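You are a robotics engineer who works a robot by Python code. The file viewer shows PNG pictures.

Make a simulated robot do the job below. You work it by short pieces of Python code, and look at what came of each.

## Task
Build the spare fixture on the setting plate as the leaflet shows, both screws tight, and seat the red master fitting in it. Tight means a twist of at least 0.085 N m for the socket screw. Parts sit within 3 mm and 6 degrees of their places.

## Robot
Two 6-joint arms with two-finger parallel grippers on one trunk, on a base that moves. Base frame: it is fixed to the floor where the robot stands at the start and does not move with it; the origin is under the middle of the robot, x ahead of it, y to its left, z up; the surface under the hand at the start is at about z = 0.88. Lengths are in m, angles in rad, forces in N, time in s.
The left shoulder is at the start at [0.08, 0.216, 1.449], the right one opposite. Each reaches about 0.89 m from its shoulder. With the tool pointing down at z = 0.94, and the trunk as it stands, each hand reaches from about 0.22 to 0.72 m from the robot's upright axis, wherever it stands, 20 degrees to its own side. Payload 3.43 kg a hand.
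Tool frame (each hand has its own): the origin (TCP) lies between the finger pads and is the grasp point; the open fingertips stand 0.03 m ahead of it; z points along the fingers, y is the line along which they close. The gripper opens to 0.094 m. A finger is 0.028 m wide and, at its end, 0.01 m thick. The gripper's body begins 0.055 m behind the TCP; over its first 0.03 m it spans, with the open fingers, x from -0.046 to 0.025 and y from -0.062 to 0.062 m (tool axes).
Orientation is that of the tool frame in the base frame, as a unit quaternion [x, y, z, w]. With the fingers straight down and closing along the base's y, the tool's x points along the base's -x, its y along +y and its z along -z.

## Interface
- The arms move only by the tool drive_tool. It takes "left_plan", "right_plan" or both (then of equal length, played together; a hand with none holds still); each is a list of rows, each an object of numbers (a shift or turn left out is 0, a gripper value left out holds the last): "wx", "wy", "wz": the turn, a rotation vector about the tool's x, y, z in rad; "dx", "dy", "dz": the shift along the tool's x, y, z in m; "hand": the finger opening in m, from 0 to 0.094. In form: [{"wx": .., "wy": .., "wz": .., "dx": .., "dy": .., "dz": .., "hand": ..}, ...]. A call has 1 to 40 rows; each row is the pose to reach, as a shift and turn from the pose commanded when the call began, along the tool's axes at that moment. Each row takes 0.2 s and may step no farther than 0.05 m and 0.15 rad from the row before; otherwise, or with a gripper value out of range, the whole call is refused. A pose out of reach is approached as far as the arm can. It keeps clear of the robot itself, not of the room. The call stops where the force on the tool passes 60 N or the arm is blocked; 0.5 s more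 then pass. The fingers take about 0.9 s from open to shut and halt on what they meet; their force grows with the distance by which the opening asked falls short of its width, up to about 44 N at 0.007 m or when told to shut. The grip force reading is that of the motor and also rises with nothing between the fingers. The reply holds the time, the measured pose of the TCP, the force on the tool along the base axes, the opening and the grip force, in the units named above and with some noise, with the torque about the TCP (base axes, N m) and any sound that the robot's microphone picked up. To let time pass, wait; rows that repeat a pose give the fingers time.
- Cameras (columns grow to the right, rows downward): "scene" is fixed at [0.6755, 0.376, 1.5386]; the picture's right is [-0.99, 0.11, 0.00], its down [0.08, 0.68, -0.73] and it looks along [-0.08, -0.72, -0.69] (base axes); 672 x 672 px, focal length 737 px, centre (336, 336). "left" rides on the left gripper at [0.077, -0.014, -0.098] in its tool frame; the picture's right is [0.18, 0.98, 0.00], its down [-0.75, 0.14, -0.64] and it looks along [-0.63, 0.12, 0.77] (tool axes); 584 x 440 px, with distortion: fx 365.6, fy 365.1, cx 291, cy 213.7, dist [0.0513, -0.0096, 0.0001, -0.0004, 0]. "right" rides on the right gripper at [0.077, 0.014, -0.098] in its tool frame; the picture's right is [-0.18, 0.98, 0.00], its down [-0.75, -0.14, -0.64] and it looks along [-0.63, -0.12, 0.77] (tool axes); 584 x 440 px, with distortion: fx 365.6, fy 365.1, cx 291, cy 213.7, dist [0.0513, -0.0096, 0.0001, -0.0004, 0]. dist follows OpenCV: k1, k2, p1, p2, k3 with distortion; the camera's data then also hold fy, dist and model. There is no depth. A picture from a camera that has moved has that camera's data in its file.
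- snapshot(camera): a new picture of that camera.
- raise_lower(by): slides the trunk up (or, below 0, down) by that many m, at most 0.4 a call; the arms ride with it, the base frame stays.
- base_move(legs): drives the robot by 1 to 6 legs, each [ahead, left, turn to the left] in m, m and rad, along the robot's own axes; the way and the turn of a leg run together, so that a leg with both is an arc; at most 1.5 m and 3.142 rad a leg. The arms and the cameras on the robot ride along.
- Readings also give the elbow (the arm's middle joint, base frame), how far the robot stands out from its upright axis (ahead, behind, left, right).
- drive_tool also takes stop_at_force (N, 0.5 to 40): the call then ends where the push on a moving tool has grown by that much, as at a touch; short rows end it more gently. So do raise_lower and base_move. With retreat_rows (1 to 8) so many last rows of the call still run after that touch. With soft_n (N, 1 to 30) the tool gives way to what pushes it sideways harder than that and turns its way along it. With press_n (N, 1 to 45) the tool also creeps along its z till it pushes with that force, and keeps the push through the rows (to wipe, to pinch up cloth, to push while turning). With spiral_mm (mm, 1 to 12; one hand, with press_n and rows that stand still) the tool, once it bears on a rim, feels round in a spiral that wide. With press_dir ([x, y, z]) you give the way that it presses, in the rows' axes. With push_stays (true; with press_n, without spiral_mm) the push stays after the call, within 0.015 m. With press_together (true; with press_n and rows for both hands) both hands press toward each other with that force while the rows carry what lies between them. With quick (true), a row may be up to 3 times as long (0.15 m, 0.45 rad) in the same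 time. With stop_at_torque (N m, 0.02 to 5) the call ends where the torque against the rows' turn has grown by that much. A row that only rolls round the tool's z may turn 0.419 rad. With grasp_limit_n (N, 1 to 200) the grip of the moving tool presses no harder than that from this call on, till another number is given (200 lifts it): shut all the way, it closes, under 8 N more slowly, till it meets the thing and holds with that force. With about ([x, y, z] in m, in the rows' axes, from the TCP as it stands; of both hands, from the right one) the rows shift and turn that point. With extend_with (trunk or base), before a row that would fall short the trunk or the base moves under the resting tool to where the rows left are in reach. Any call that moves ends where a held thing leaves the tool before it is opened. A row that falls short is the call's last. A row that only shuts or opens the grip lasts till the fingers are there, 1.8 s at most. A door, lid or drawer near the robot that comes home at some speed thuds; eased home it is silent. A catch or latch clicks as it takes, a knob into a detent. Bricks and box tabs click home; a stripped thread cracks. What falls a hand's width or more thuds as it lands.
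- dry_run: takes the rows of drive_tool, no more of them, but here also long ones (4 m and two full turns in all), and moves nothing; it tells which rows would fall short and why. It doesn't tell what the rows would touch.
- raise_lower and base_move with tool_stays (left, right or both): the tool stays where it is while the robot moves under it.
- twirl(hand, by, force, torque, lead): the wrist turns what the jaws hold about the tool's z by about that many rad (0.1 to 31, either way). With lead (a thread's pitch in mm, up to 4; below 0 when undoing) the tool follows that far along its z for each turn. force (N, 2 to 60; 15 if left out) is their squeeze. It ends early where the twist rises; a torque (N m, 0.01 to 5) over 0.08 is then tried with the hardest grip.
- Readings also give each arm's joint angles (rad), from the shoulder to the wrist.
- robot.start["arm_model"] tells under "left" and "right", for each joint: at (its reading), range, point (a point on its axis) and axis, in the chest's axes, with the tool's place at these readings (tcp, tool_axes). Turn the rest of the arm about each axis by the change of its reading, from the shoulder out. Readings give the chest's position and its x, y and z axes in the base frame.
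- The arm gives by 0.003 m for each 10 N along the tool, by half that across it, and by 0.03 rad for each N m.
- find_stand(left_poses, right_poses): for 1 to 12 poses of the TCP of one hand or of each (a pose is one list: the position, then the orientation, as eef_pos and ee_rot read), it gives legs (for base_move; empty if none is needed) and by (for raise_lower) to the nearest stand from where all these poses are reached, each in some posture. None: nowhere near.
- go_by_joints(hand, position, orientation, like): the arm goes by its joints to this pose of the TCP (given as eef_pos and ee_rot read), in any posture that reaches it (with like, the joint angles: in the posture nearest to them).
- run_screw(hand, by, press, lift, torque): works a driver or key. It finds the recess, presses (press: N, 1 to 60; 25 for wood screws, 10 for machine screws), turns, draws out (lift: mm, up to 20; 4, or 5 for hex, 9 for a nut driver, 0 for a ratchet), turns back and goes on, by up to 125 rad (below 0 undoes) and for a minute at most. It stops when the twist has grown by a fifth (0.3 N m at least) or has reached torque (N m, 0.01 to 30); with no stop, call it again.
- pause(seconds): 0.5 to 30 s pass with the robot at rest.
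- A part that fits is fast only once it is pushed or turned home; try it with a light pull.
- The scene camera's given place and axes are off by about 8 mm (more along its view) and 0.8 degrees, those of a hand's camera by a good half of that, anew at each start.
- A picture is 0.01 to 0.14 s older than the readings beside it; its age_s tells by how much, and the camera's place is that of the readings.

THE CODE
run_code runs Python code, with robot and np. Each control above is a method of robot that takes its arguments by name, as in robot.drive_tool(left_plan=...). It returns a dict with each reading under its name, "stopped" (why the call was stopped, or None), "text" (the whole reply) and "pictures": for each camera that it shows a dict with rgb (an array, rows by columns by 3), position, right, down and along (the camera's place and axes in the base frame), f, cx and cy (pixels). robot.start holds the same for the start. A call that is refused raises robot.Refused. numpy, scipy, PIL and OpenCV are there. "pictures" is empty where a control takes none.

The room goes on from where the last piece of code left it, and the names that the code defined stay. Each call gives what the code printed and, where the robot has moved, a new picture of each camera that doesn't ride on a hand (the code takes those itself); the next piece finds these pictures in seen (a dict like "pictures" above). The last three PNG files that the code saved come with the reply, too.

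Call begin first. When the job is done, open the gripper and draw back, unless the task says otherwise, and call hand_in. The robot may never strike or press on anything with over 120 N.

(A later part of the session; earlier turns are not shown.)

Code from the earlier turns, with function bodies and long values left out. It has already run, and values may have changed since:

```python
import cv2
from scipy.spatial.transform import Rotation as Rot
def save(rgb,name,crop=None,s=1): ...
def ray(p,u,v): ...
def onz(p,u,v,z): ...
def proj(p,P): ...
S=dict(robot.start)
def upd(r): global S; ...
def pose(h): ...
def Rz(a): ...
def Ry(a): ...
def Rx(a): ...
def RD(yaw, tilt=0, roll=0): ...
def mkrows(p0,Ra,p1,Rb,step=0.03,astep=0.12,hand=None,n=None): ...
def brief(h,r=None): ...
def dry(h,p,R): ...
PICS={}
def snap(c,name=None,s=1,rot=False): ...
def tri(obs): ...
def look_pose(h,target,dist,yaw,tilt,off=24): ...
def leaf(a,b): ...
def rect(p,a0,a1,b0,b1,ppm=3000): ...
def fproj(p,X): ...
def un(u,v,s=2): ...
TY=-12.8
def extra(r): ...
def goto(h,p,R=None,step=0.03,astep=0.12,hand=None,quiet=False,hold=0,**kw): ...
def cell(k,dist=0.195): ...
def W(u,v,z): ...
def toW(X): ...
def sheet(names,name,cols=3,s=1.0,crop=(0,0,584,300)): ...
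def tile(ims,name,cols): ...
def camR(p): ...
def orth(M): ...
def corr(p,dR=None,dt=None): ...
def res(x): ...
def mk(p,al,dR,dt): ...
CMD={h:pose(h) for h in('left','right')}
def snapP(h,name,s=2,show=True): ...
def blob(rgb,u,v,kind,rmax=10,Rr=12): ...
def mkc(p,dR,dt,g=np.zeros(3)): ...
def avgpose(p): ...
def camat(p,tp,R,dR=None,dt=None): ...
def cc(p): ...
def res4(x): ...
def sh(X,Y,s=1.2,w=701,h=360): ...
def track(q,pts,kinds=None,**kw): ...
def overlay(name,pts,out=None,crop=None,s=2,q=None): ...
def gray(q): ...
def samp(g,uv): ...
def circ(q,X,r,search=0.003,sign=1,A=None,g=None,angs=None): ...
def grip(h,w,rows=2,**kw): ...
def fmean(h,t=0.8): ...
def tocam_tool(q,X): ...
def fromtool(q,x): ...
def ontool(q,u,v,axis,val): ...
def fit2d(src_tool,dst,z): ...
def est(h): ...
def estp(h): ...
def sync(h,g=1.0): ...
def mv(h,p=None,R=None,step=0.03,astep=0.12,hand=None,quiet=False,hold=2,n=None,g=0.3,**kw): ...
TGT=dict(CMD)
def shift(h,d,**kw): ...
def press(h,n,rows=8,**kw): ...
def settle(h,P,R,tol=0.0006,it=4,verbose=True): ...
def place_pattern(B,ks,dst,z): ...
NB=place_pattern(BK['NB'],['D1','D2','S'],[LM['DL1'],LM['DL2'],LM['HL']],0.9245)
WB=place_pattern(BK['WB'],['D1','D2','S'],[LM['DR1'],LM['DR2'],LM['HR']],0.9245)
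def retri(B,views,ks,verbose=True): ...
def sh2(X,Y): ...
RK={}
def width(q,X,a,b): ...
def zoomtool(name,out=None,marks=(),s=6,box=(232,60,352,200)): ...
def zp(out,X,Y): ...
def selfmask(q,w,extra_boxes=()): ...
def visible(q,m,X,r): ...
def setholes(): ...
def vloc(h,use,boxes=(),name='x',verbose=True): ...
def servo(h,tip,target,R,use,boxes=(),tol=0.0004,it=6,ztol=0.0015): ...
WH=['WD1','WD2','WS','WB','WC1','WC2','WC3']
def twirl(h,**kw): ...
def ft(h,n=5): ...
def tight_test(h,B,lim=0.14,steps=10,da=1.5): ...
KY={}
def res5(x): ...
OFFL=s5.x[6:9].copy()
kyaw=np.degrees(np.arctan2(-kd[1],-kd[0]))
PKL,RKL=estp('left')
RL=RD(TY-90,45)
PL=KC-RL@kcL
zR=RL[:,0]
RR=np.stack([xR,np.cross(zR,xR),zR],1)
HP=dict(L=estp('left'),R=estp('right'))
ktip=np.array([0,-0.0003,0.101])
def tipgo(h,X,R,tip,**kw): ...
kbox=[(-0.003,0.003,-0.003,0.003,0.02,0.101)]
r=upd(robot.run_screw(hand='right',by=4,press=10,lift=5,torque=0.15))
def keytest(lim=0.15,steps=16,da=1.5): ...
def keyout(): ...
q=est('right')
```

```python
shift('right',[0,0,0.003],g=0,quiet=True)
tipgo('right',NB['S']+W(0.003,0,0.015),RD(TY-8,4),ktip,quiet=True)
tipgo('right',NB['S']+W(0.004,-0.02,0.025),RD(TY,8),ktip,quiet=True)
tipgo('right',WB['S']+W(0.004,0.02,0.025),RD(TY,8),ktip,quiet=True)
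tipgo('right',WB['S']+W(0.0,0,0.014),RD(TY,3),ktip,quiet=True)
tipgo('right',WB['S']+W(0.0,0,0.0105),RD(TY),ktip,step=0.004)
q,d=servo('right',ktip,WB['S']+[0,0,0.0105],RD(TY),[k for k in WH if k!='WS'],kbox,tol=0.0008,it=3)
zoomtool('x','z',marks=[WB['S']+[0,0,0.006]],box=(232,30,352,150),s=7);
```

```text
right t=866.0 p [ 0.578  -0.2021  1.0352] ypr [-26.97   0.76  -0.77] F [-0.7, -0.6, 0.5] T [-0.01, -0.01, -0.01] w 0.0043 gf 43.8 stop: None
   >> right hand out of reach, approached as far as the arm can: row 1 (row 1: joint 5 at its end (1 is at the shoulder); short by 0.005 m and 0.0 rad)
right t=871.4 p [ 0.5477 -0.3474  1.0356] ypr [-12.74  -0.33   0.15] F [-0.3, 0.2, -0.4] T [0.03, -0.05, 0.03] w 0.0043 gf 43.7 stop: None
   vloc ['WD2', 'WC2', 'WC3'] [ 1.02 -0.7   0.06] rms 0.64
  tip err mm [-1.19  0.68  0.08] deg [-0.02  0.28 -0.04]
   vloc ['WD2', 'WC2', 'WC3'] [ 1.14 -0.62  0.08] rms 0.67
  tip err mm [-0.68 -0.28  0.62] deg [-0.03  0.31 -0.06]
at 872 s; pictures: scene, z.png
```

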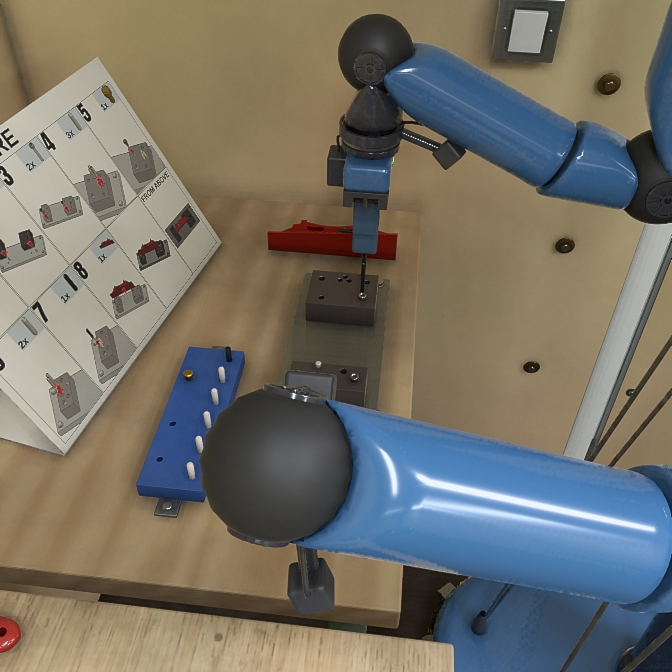

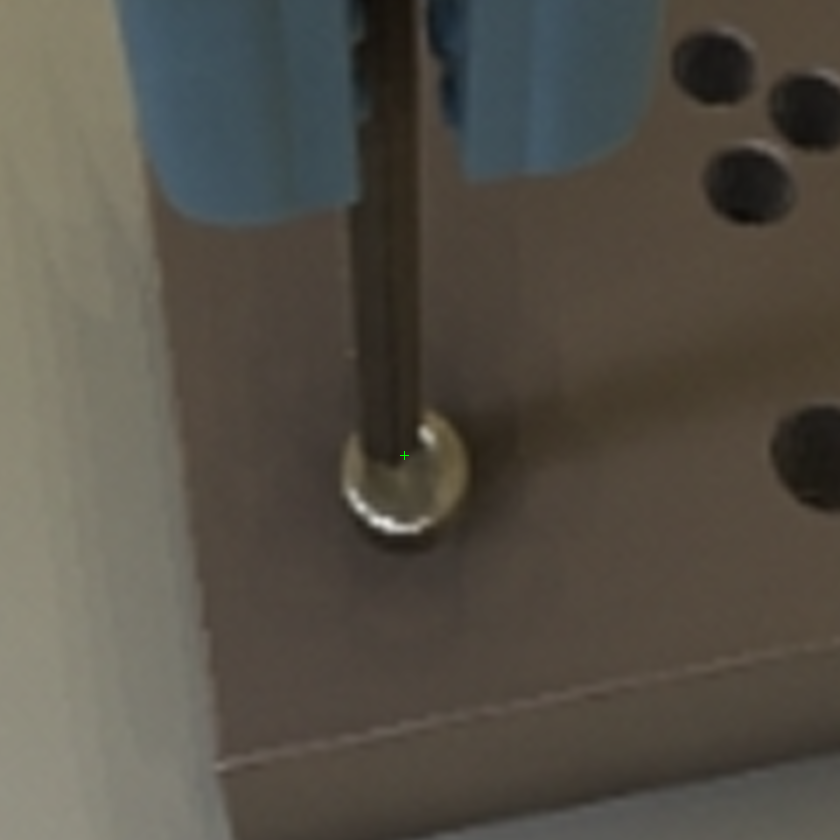

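```python
mv('right',CMD['right'][0]+W(-0.0003,-0.0008,-0.0003),g=0,quiet=True)
r=upd(robot.run_screw(hand='right',by=4,press=10,lift=5,torque=0.15));brief('right');extra(r);sync('right');TGT['right']=CMD['right'];print(S['right_joint angles'])
q=est('right');print(toW(fromtool(q,ktip)-WB['S'])*1000)
zoomtool('x','z',marks=[WB['S']+[0,0,0.006],fromtool(q,ktip)],box=(232,30,352,150),s=7);
snapP('left','z2',show=False);zoomtool('z2',box=(220,60,320,200),s=6);
```

```text
right t=892.7 p [ 0.5476 -0.346   1.0276] ypr [-67.41  -0.51  -0.35] F [-0.9, 0.7, 1.0] T [-0.04, 0.07, 0.0] w 0.0043 gf 44.4 stop: the twist has grown
   >> turned: 0.07
   >> stopped: the twist has grown
[0.293, -0.124, 0.0, 2.098, -0.014, -1.976, 0.883]
[-0.5804  0.0812  1.4147]
at 893 s; pictures: scene, z.png, z2.png
```

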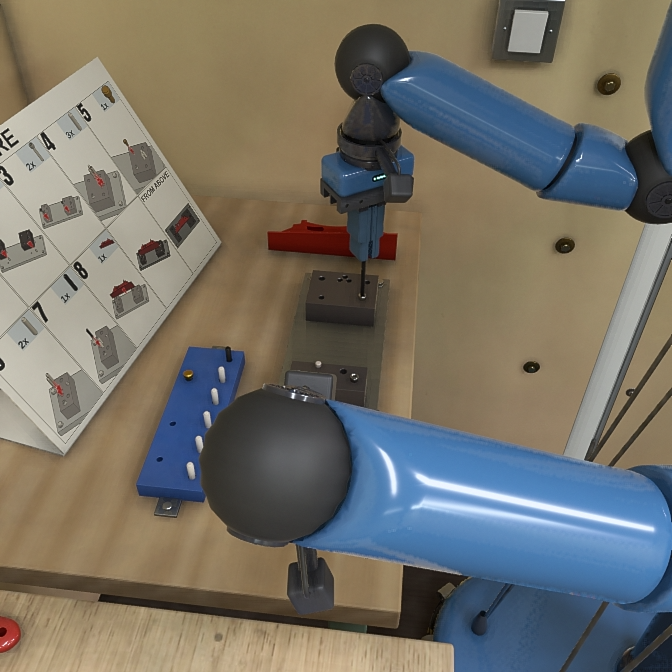

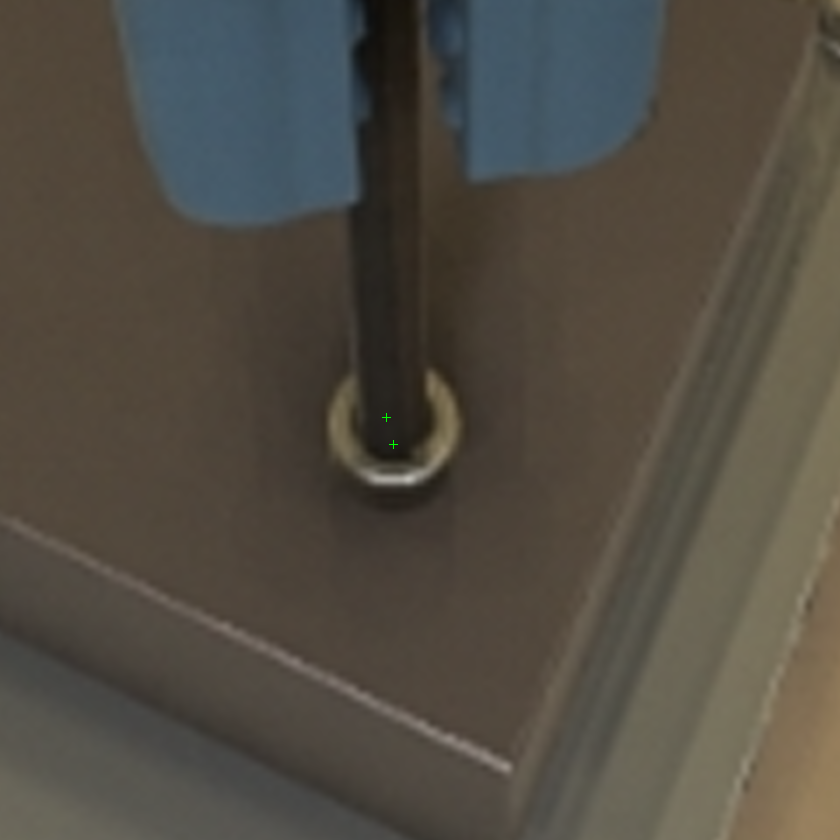

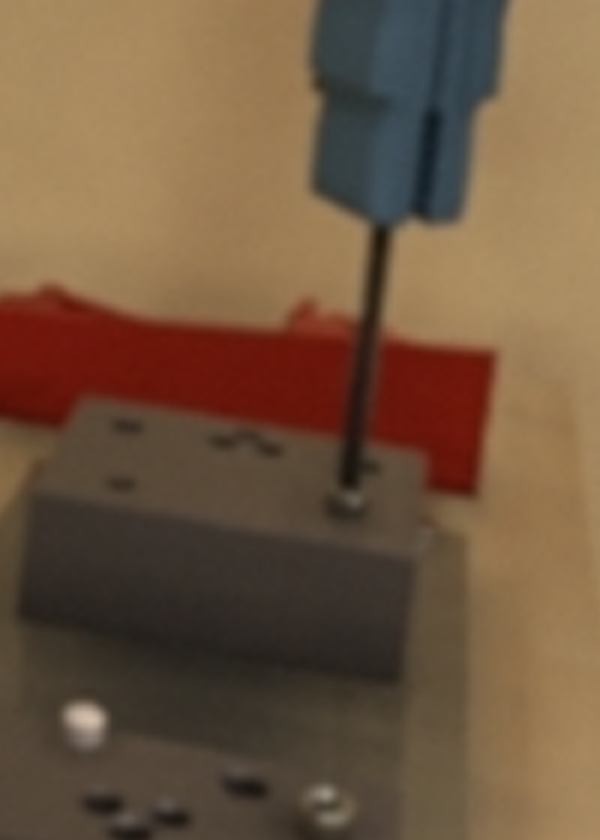

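```python
keytest()
```

```text
start [-0.9  0.   0.5] [0.032 0.065 0.   ]
1.5 [-0.7  0.1  0.7] [0.017 0.09  0.   ] twist 0.001 w 0.0043
3.0 [-1.2  0.2  0.7] [0.015 0.12  0.032] twist 0.034 w 0.0043
4.5 [-0.5  1.   0.5] [0.138 0.042 0.065] twist 0.066 w 0.0043
6.0 [-0.9 -0.5  0.7] [0.    0.042 0.152] twist 0.153 w 0.0043
held [-0.7 -0.6  0.8] [-0.013  0.029  0.126] twist 0.126
at 909 s; pictures: scene
```

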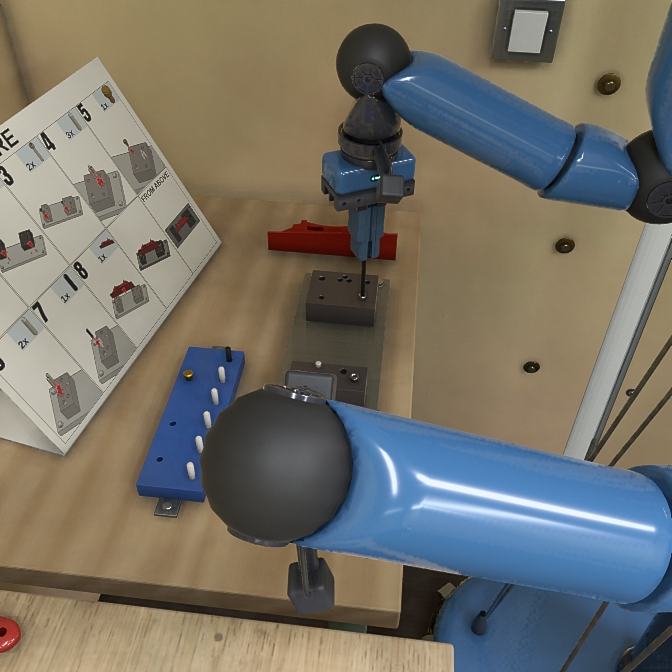

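```python
keytest(lim=0.16,steps=4,da=1.0)
keyout()
sync('right');q=est('right');print(toW(fromtool(q,ktip)-WB['S'])*1000)
zoomtool('x','z0',marks=[fromtool(q,ktip)],box=(232,30,352,150),s=7);
```

```text
start [-0.6 -0.6  0.9] [-0.005  0.032  0.132]
1.0 [-0.8 -0.6  3.2] [0.005 0.022 0.178] twist 0.178 w 0.0043
held [-0.7 -0.5  2.9] [0.008 0.035 0.143] twist 0.143
back 1.2 [-1.7 -0.1  0.6] twist 0.108
back 2.4 [-1.1 -0.1  3. ] twist 0.058
back 3.5999999999999996 [-1.   0.4  2.8] twist 0.011
right t=926.5 p [ 0.5481 -0.3451  1.0329] ypr [-71.19  -0.65  -0.52] F [-0.6, -0.9, -0.6] T [0.01, -0.02, -0.03] w 0.0043 gf 44.2 stop: None
[-0.4894  0.2351  7.6774]
at 927 s; pictures: scene, z0.png
```

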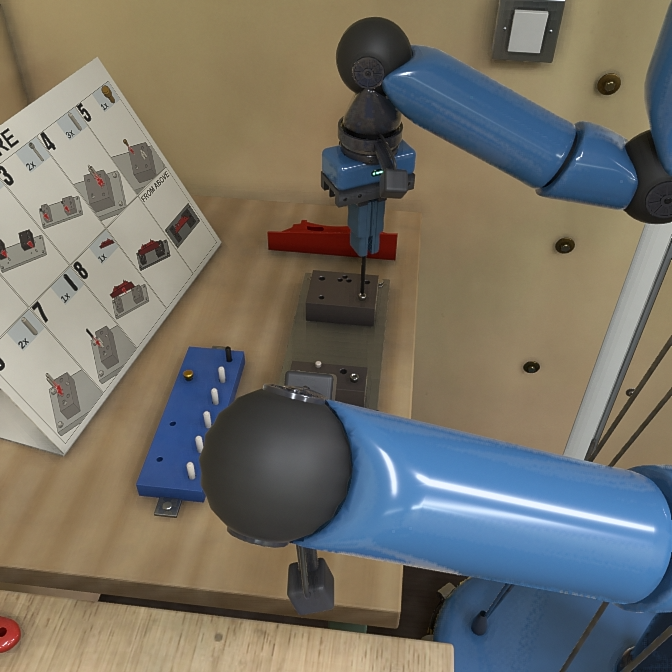

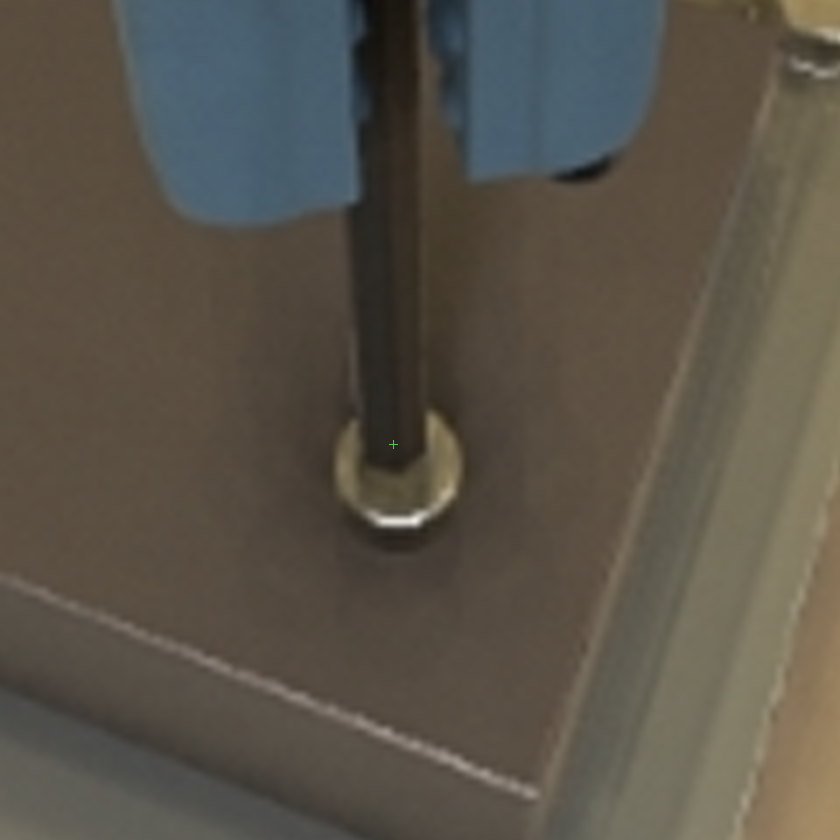

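```python
shift('right',[0,0,0.0015],g=0,quiet=True)
Rc=CMD['right'][1]
tipgo('right',WB['S']+W(0.002,0,0.0135),Rz(TY)@Ry(-3)@Rz(-TY)@Rc,ktip,quiet=True)
tipgo('right',WB['S']+W(0.01,0,0.03),Rz(TY)@Ry(-10)@Rz(-TY)@Rc,ktip,quiet=True)
tipgo('right',W(0.66,-0.15,0.975),RD(TY,15),ktip,quiet=True)
mv('right',HP['R'][0],RR,astep=0.1);settle('right',HP['R'][0],RR,it=2,tol=0.0008)
mv('left',PL-0.05*RL[:,2]-0.02*RL[:,0],RL,step=0.015)
upd(robot.pause(seconds=0.5))
snapP('right','o6',show=False);qr=cc('o6');zoomtool('o6',marks=[fromtool(qr,[0,0,z]) for z in (0.04,0.06,0.101)],box=(232,30,352,200),s=5);
snapP('left','o6l',show=False);zoomtool('o6l',marks=[fromtool(qr,x)-OFFL*[1,1,0] for x in ([0,0,0.04],[0,0,0.07],[0,0,0.101],[0.014,0.0125,0.03],[-0.014,0.0125,0.03],[-0.033,0,0.0095])],box=(212,0,372,260),s=3);
```

```text
right t=934.0 p [ 0.5987 -0.1625  1.0571] ypr [-12.64  -0.21  45.21] F [0.5, 1.0, -0.4] T [0.02, 0.0, 0.04] w 0.0043 gf 44.1 stop: None
  err mm [ 0.89  0.49 -0.2 ] deg [-0.14  0.2  -0.18]
  err mm [-1.18 -0.21  0.32] deg [-0.13 -0.28 -0.25]
  err mm [-0.5   1.28 -0.46] deg [-0.01 -0.26 -0.16]
left t=937.2 p [ 0.6187 -0.0688  1.0671] ypr [-103.1   -44.77    0.04] F [-0.1, 0.8, -0.5] T [0.03, 0.0, -0.03] w 0.0601 gf 0.1 stop: None
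at 938 s; pictures: scene, o6.png, o6l.png
```

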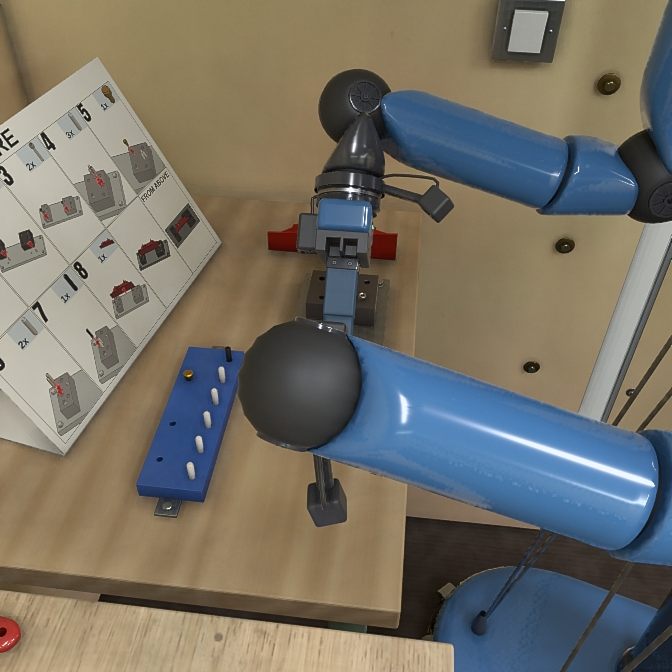

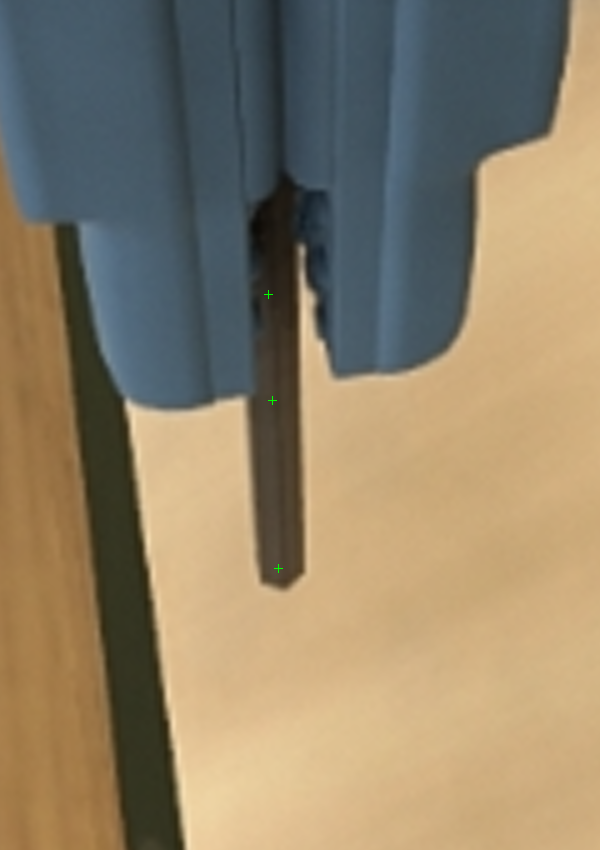

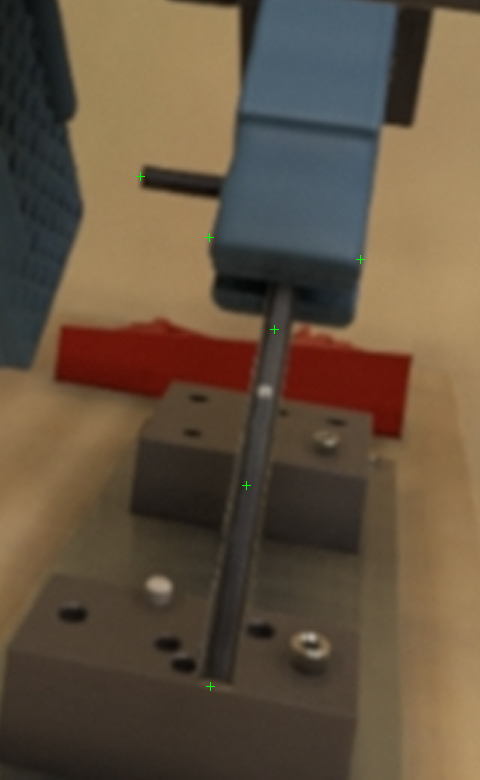

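```python
Pr,Rr=estp('right')
PL3=HP['L'][0]+(Pr-HP['R'][0])*0.7+RL[:,1]*(-0.0008)
mv('left',PL3-0.02*RL[:,2],RL,hand=0.03,quiet=True)
mv('left',PL3,RL,step=0.005,stop_at_force=4);settle('left',PL3,RL,it=2,tol=0.0007)
snapP('right','o7',show=False);zoomtool('o7',box=(232,30,392,200),s=5);
grip('left',0.0);brief('right')
if S['left_grip_width']>0.002:
    grip('right',0.04)
    mv('right',CMD['right'][0]-0.05*zR,RR,step=0.01)
    snapP('right','o8',show=False);zoomtool('o8',box=(172,0,412,260),s=3);brief('left')
```

```text
left t=940.0 p [ 0.6161 -0.0909  1.0187] ypr [-103.32  -45.2     0.09] F [-0.2, -0.6, -0.2] T [0.01, -0.01, 0.03] w 0.0301 gf 0.0 stop: None
  err mm [-0.9   0.83  1.45] deg [0.16 0.   0.36]
  err mm [-0.43 -0.33 -0.55] deg [ 0.16  0.   -0.19]
left t=941.7 p [ 0.6169 -0.0897  1.0197] ypr [-102.45  -45.18   -0.1 ] F [-0.1, -0.6, 0.2] T [0.01, 0.1, 0.12] w 0.0043 gf 44.2 stop: None
right t=941.7 p [ 0.6003 -0.1638  1.0587] ypr [-12.72   0.2   45.16] F [-0.7, 0.4, 0.4] T [-0.02, -0.04, -0.03] w 0.0043 gf 44.0 stop: None
right t=942.9 p [ 0.5998 -0.1623  1.0584] ypr [-12.81  -0.03  45.08] F [-0.3, 0.5, 0.2] T [-0.02, 0.0, -0.02] w 0.0401 gf 0.0 stop: None
right t=944.4 p [ 0.5903 -0.198   1.0927] ypr [-12.81  -0.03  45.08] F [0.1, -0.1, 0.1] T [0.0, -0.06, 0.0] w 0.0401 gf 0.1 stop: None
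left t=944.4 p [ 0.6166 -0.0897  1.0196] ypr [-102.66  -45.18   -0.01] F [-0.4, 0.1, -0.2] T [0.01, -0.02, -0.03] w 0.0043 gf 43.9 stop: None
at 944 s; pictures: scene, o7.png, o8.png
```

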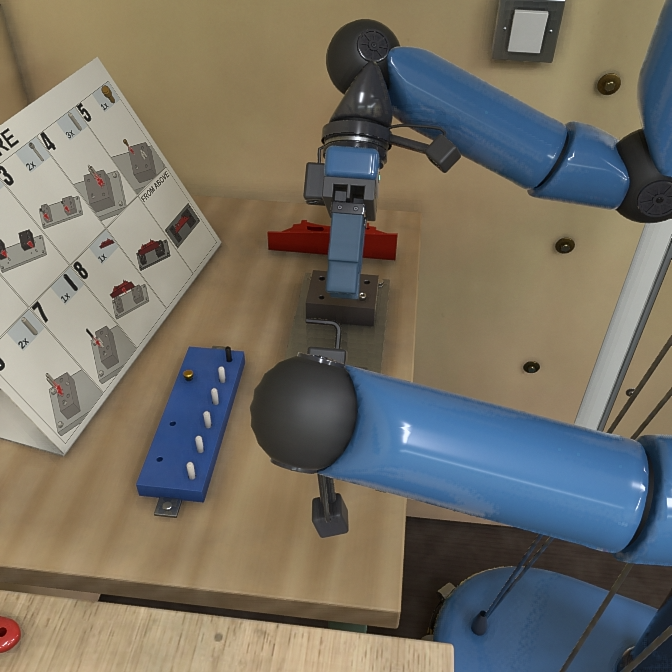

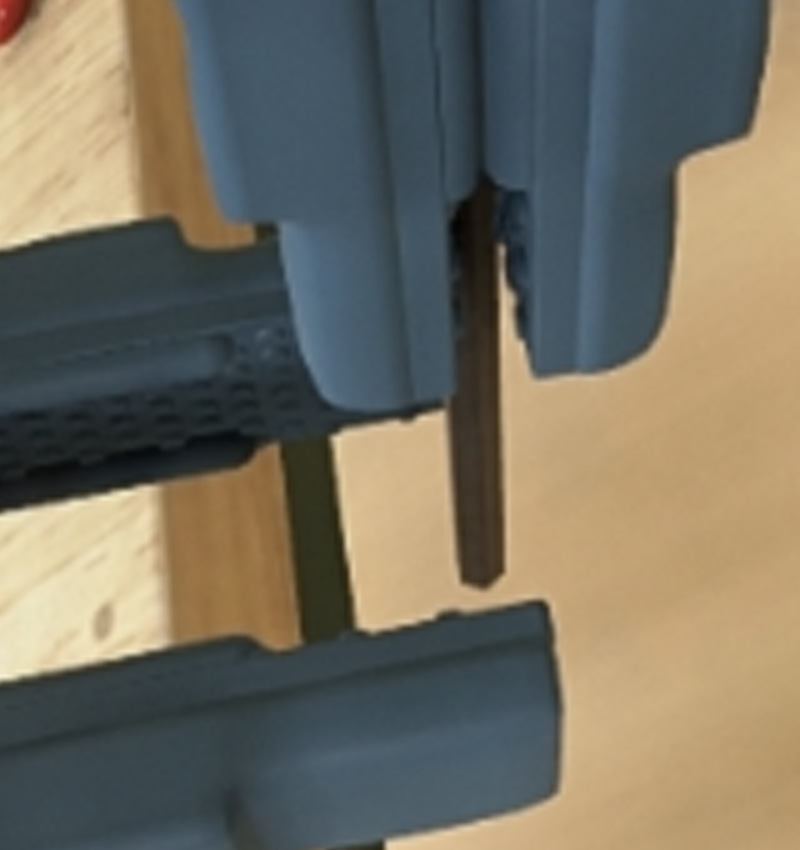

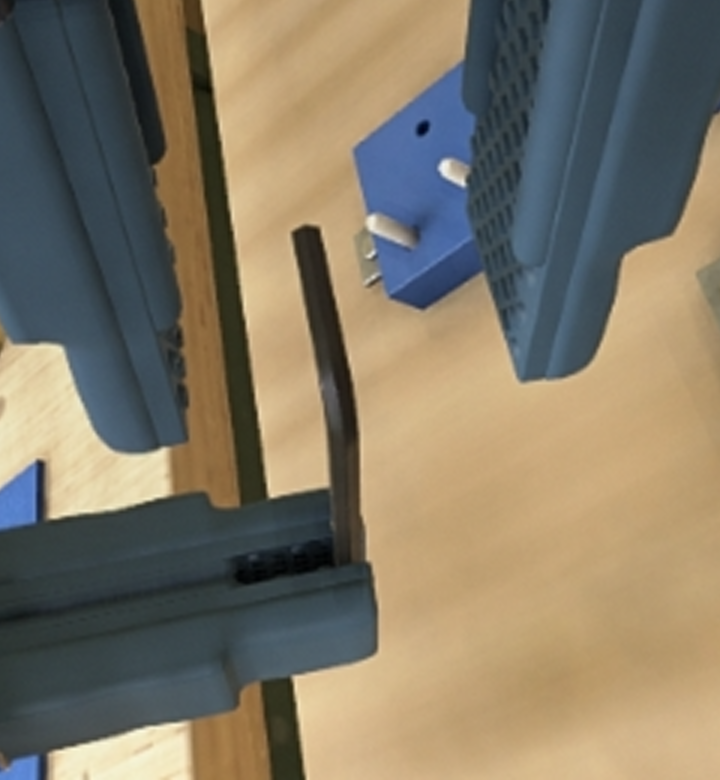

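```python
mv('right',W(0.64,-0.16,1.08),RD(TY,20),quiet=True)
mv('right',W(0.70,-0.30,1.04),RD(TY,15),quiet=True)
mv('left',W(0.62,0.06,1.01),RD(TY-60),astep=0.1,quiet=True)
mv('left',W(0.62,0.06,1.01),RD(TY+10),astep=0.1,quiet=True)
mv('left',PKL+[0,0,0.07],RD(kyaw),astep=0.1,quiet=True)
mv('left',PKL+[0,0,0.008],RD(kyaw),step=0.01);settle('left',PKL+[0,0,0.008],RD(kyaw),it=1,tol=0.0015)
r=shift('left',[0,0,-0.013],step=0.001,stop_at_force=3,hold=0)
grip('left',0.025)
shift('left',[0,0,0.04],step=0.008)
snapP('left','n1',show=False);zoomtool('n1',marks=[KY['tip'],KY['mark'],KY['cor'],KY['end']],box=(192,30,392,270),s=3);
```

```text
left t=959.6 p [ 0.5996 -0.0984  0.9175] ypr [81.24  0.    0.  ] F [0.1, 0.5, -0.2] T [0.0, 0.03, 0.05] w 0.0043 gf 44.5 stop: None
  err mm [ 1.   -1.27  0.63] deg [ 0.05 -0.07 -0.1 ]
  err mm [-1.15  0.22 -0.48] deg [ 0.04 -0.06 -0.03]
left t=963.6 p [ 0.6016 -0.1     0.9108] ypr [81.24 -0.07  0.09] F [-2.1, -0.6, 0.3] T [0.01, 0.0, 0.0] w 0.0043 gf 43.6 stop: stopped in row 13 (left hand): the force on the tool changed by as much as was asked; the commanded pose now lies on the row's line, as far along as the tool got
   >> stopped in row 13 (left hand): the force on the tool changed by as much as was asked; the commanded pose now lies on the row's line, as far along as the tool got
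left t=964.5 p [ 0.6016 -0.1     0.9108] ypr [81.24 -0.07  0.09] F [-0.6, 0.3, 0.8] T [-0.02, -0.04, 0.01] w 0.0254 gf 0.1 stop: None
left t=966.4 p [ 0.5989 -0.0971  0.9502] ypr [81.24  0.    0.  ] F [-0.5, -0.3, 0.3] T [0.0, 0.01, -0.02] w 0.0251 gf 0.1 stop: None
at 966 s; pictures: scene, n1.png
```

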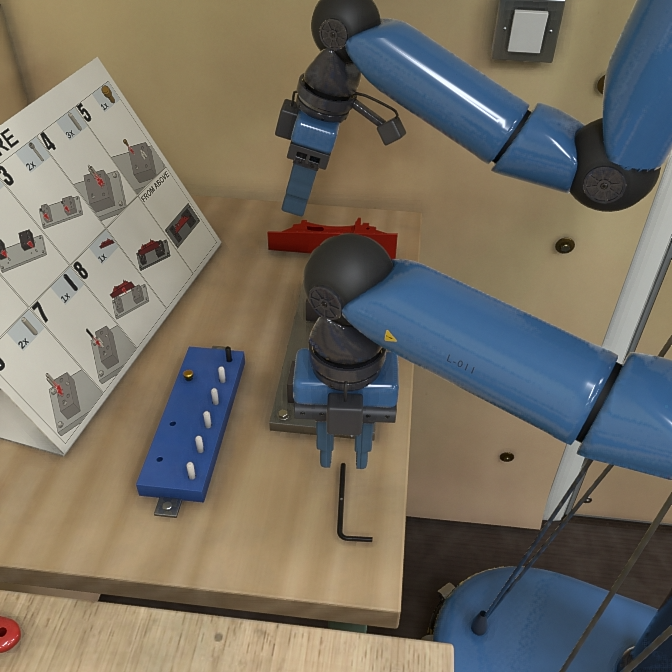

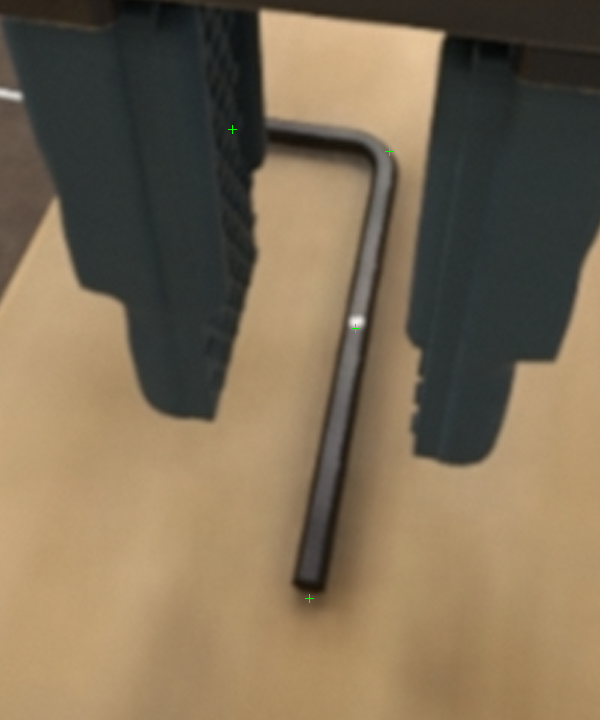

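```python
mv('left',W(0.60,0.08,1.02),RD(TY+30),quiet=True,hand=0.094)
mv('left',W(0.56,0.20,1.09),RD(TY,25),quiet=True)
mv('left',np.array([0.53,0.17,1.11]),RD(0,35))
XO=0.0108
def pinhover(k,yaw=0):
    X=RK[k].copy();X[2]=0.9208;R=RD(TY+yaw)
    P=X-R@np.array([XO,0,0.034])
    mv('right',P+[0,0,0.035],R,hand=0.02,quiet=True)
    mv('right',P,R,quiet=True);settle('right',P,R,it=2,verbose=False)
    snapP('right','ph',show=False);q=cc('ph')
    zoomtool('ph',marks=[X,fromtool(q,[XO,0,0.034])],box=(242,50,342,160),s=8);return q
mv('right',W(0.72,-0.15,1.0),RD(TY),quiet=True)
q=pinhover('P5')
```

```text
left t=972.5 p [0.5291 0.1709 1.1104] ypr [  0.13 -35.17  -0.04] F [1.0, -0.8, 0.5] T [-0.02, -0.02, 0.02] w 0.0937 gf 0.1 stop: None
at 977 s; pictures: scene, ph.png
```

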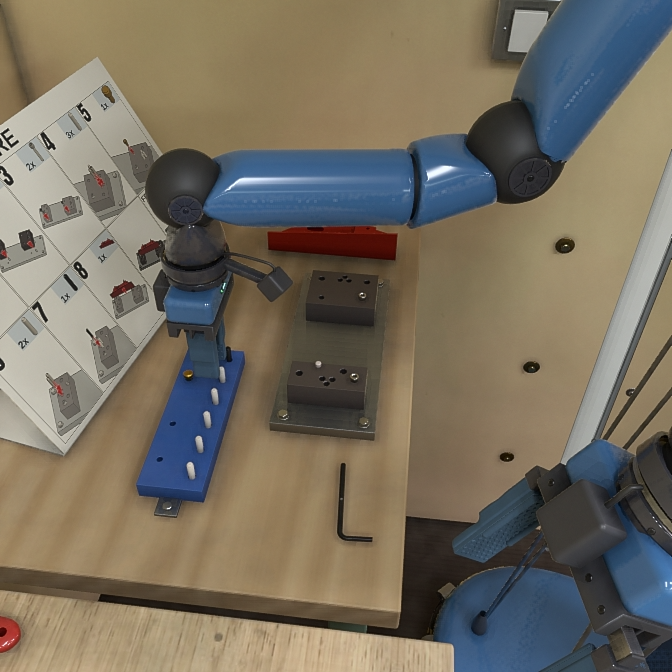

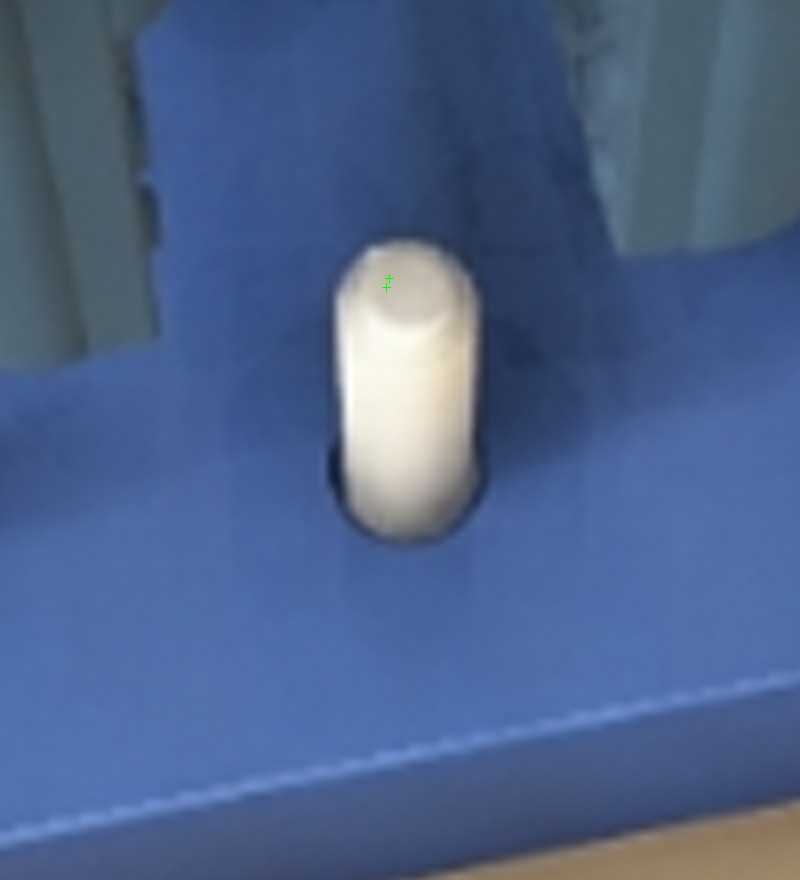

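```python
def pin_top(q,X,rtop=0.0022):
    u0,v0=fproj(q,X)[0];k=6;Rr=24
    pat=cv2.getRectSubPix(q['rgb'],(2*Rr+1,2*Rr+1),(float(u0),float(v0)))
    big=cv2.resize(pat,None,fx=k,fy=k,interpolation=cv2.INTER_CUBIC).astype(float)
    bl=(big[...,2]-big[...,0])/(big.sum(2)/3+25)
    c=int((big.shape[0]-1)/2)
    lum=big.mean(2);inl=np.median(lum[c-40:c-10,c-8:c+8]);bg=np.median(lum[c+55:c+70,c-20:c+20])
    m=(lum>(inl+bg)/2)&(bl<0.35) if inl>bg else (bl<0.3)
    m=cv2.morphologyEx(m.astype(np.uint8),cv2.MORPH_OPEN,np.ones((9,9),np.uint8))
    n,lab=cv2.connectedComponents(m);m=lab==lab[c-25,c]
    ys,xs=np.nonzero(m);ytop=ys.max()
    rows=[(y,xs[ys==y].min(),xs[ys==y].max()) for y in range(ytop-75,ytop-45)]
    xc=np.mean([(a+b)/2 for _,a,b in rows]);wd=np.mean([b-a for _,a,b in rows])/k
    u=u0+(xc-(big.shape[1]-1)/2)/k;v=v0+(ytop+0.5-(big.shape[0]-1)/2)/k
    Y=onz(q,u,v,X[2])+q['R'][:,0]*rtop
    return Y,wd
def pingrip(q,k,depth=0.011,xo=None,lim=44):
    xo=xo or XO
    X=RK[k].copy();X[2]=0.9208;R=TGT['right'][1]
    Y,wd=pin_top(q,X);print('pin',toW(Y),'in tool',tocam_tool(q,Y)*1000,'width px',wd)
    d=Y-fromtool(q,[xo,0,0.03-depth])
    mv('right',CMD['right'][0]+d*[1,1,0],R,g=0,quiet=True)
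    mv('right',CMD['right'][0]+d*[0,0,1],R,g=0,step=0.003,stop_at_force=4,quiet=True)
    for i in range(4):
        q=est('right');Y,wd=pin_top(q,X);x=tocam_tool(q,Y);print('  in tool',np.round(x*1000,2),'w',round(wd,1))
        e=x-[xo,0,0.03-depth]
        if (abs(e[0])<0.0005 and abs(e[1])<0.0007 and abs(e[2])<0.0012) or i==3: break
        if abs(e[2])<0.0007: e[2]=0
        mv('right',CMD['right'][0]+q['R']@e*0.75,R,g=0,quiet=True)
    grip('right',0.0,grasp_limit_n=lim)
    snapP('right','pg',show=False);a=zoomtool('pg',box=(252,70,332,170),s=7)
    mv('right',CMD['right'][0]+[0,0,0.022],R,g=0,step=0.002);sync('right',0.5)
    snapP('right','pl',show=False);b=zoomtool('pl',box=(252,70,332,170),s=7)
    save(np.hstack([a,b]),'pgl')
    return x
print(toW(onz(q,*zp('ph',410,283),0.9208)))
x=pingrip(q,'P5',lim=30)
```

```text
[ 0.763  -0.0751  0.9208]
pin [ 0.7627 -0.0752  0.9208] in tool [11.4803 -1.1922 33.281 ] width px 16.705555555555556
  in tool [10.75  0.72 20.98] w 17.8
  in tool [ 9.3  -0.22 19.56] w 17.5
  in tool [10.48  0.37 19.03] w 18.0
right t=982.8 p [ 0.7373 -0.2442  0.9404] ypr [-12.63  -0.01  -0.11] F [0.1, -0.5, -0.5] T [0.0, 0.0, 0.02] w 0.0055 gf 27.3 stop: None
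right t=985.7 p [ 0.7366 -0.2451  0.9628] ypr [-12.63  -0.01  -0.11] F [0.1, -0.5, 0.8] T [-0.01, -0.04, 0.0] w 0.0055 gf 27.2 stop: None
at 986 s; pictures: scene, pg.png, pl.png, pgl.png
```

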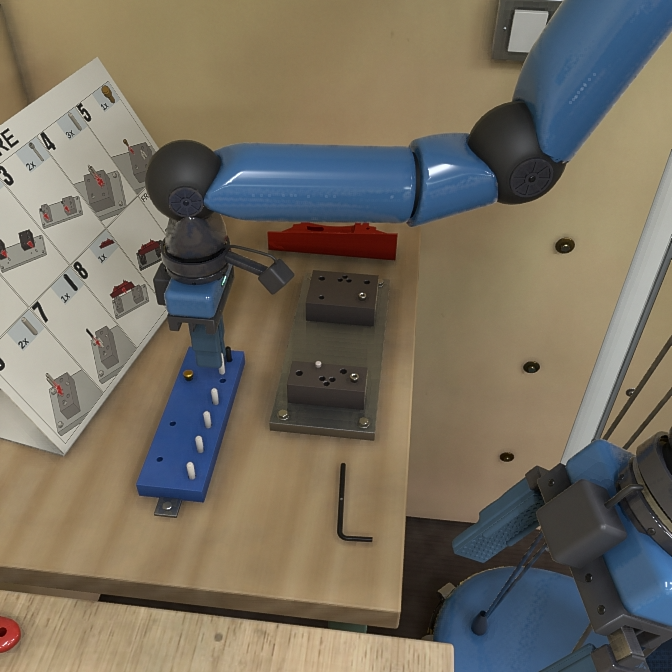

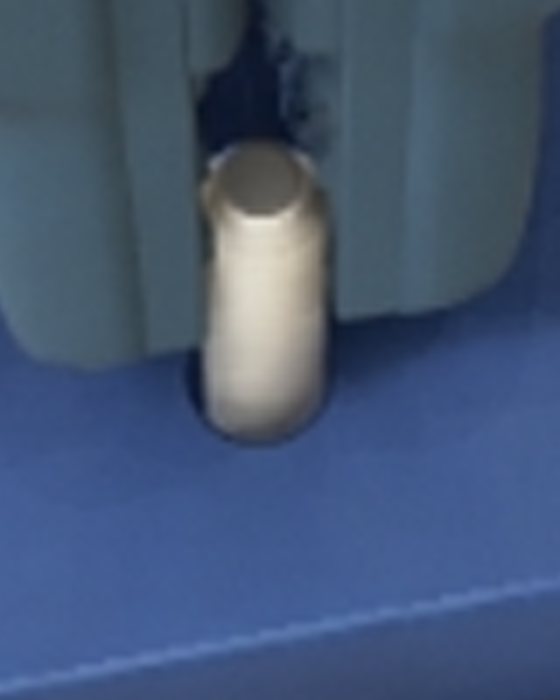

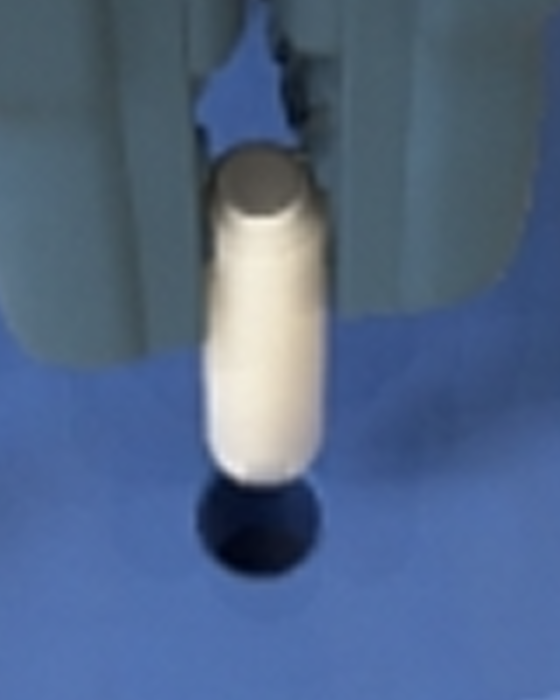

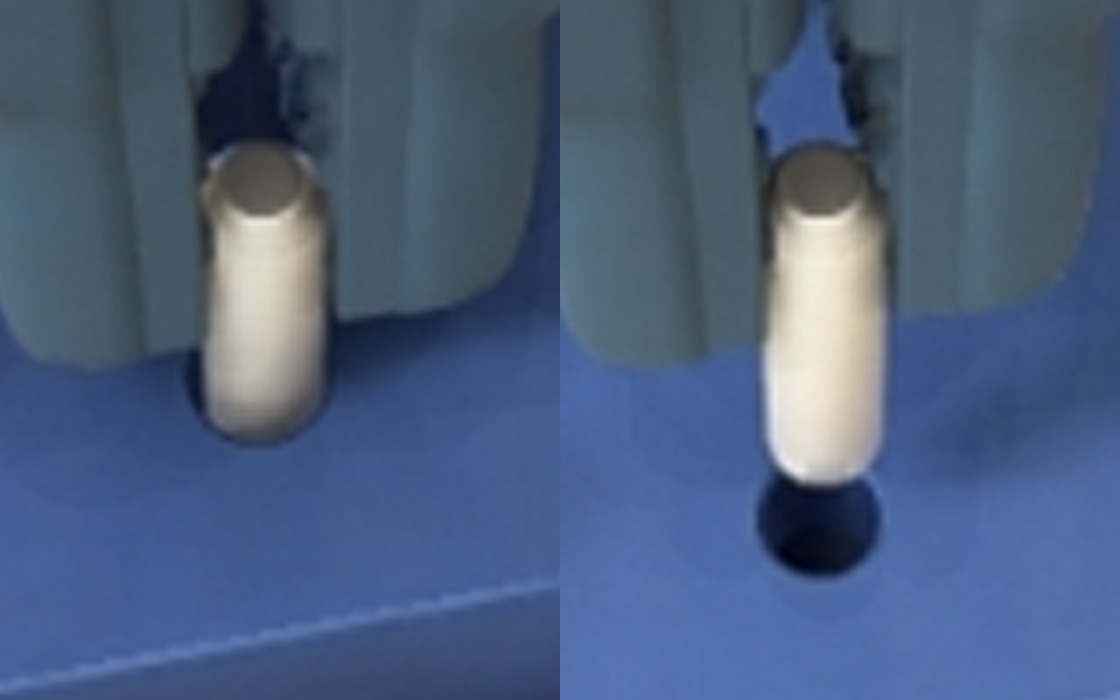

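```python
q=cc('pl')
top=ontool(q,*zp('pl',260,181),2,0.019);print('top',top*1000)
for dx in (0.002,0.003): print('tip edge',ontool(q,*zp('pl',265,486),0,top[0]+dx)*1000)
ptip=np.array([top[0],0.0,0.051])
mv('right',CMD['right'][0]+[0,0,0.04],RD(TY),quiet=True)
T=WB['C2']+W(0.0,0.016,0)
tipgo('right',T+[0,0,0.025],RD(TY),ptip,quiet=True)
tipgo('right',T+[0,0,0.006],RD(TY),ptip,quiet=True)
r=shift('right',[0,0,-0.012],step=0.0005,stop_at_force=2,hold=0)
print(fmean('right'))
pbox=[(0.007,0.015,-0.004,0.004,0.018,0.052)]
q=vloc('right',[k for k in WH if k!='WS'],pbox,name='pt');print(toW(q['P']),'tip z in tool',q['P'][2]-0.9245)
zoomtool('pt',box=(212,50,332,170),s=7);
```

```text
top [10.3974  0.1906 19.    ]
tip edge [12.3974  0.6098 52.4659]
tip edge [13.3974  0.7724 50.0322]
right t=993.0 p [ 0.5736 -0.3704  0.9754] ypr [-13.21   0.11  -0.01] F [0.1, -0.9, 1.1] T [-0.02, 0.02, -0.01] w 0.0055 gf 26.9 stop: stopped in row 15 (right hand): the force on the tool changed by as much as was asked; the commanded pose now lies on the row's line, as far along as the tool got
   >> stopped in row 15 (right hand): the force on the tool changed by as much as was asked; the commanded pose now lies on the row's line, as far along as the tool got
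[-0.13 -0.22  0.74]
   vloc ['WD2', 'WC2', 'WC3'] [ 0.4  -0.64 -0.16] rms 1.28
[ 0.6425 -0.2353  0.9753] tip z in tool 0.05082354276678003
at 994 s; pictures: scene, pt.png
```

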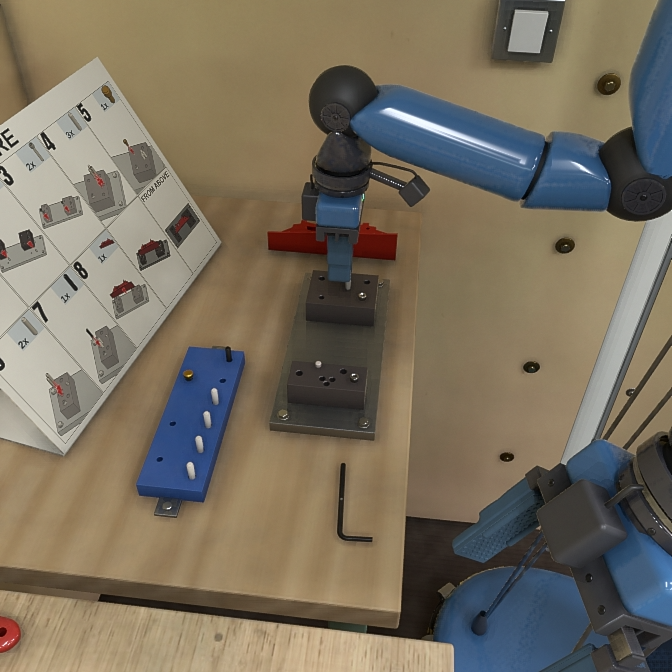

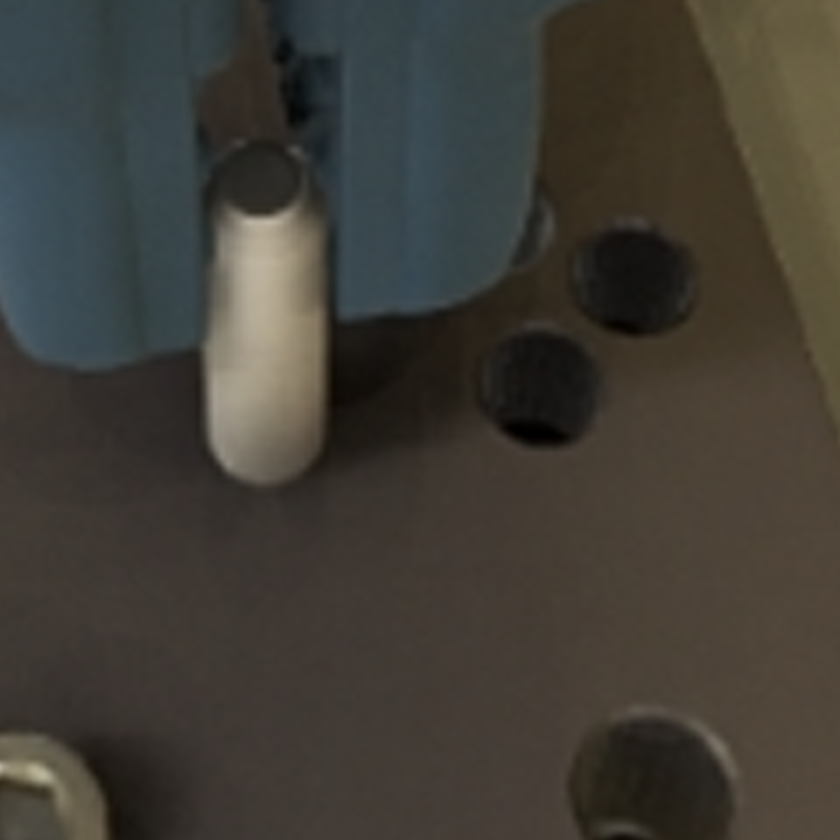

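```python
ptip=np.array([0.0106,0.0003,0.0508])
shift('right',[0,0,0.003],g=0,quiet=True)
def pinservo(B,k,R,use,tip=None,hz=0.002):
    tip=ptip if tip is None else tip
    tipgo('right',B[k]+[0,0,hz+0.001],R,tip,quiet=True,step=0.005)
    q,d=servo('right',tip,B[k]+[0,0,hz],R,use,pbox,tol=0.0005,ztol=0.001)
    PICS['ps']=PICS['x'];zoomtool('ps',box=(232,50,352,170),s=7)
    return q
WU=['WD1','WD2','WB','WC1','WC3']
q=pinservo(WB,'C2',RD(TY),WU)
```

```text
vloc ['WD2', 'WB'] [ 1.13 -0.38 -0.18] rms 0.62
  tip err mm [ 0.13  1.1  -2.04] deg [ 0.13 -0.07 -0.19]
   vloc ['WD2', 'WB'] [ 0.41 -1.35 -0.16] rms 0.62
  tip err mm [0.1  0.   0.15] deg [ 0.14 -0.08 -0.22]
at 997 s; pictures: scene, ps.png
```

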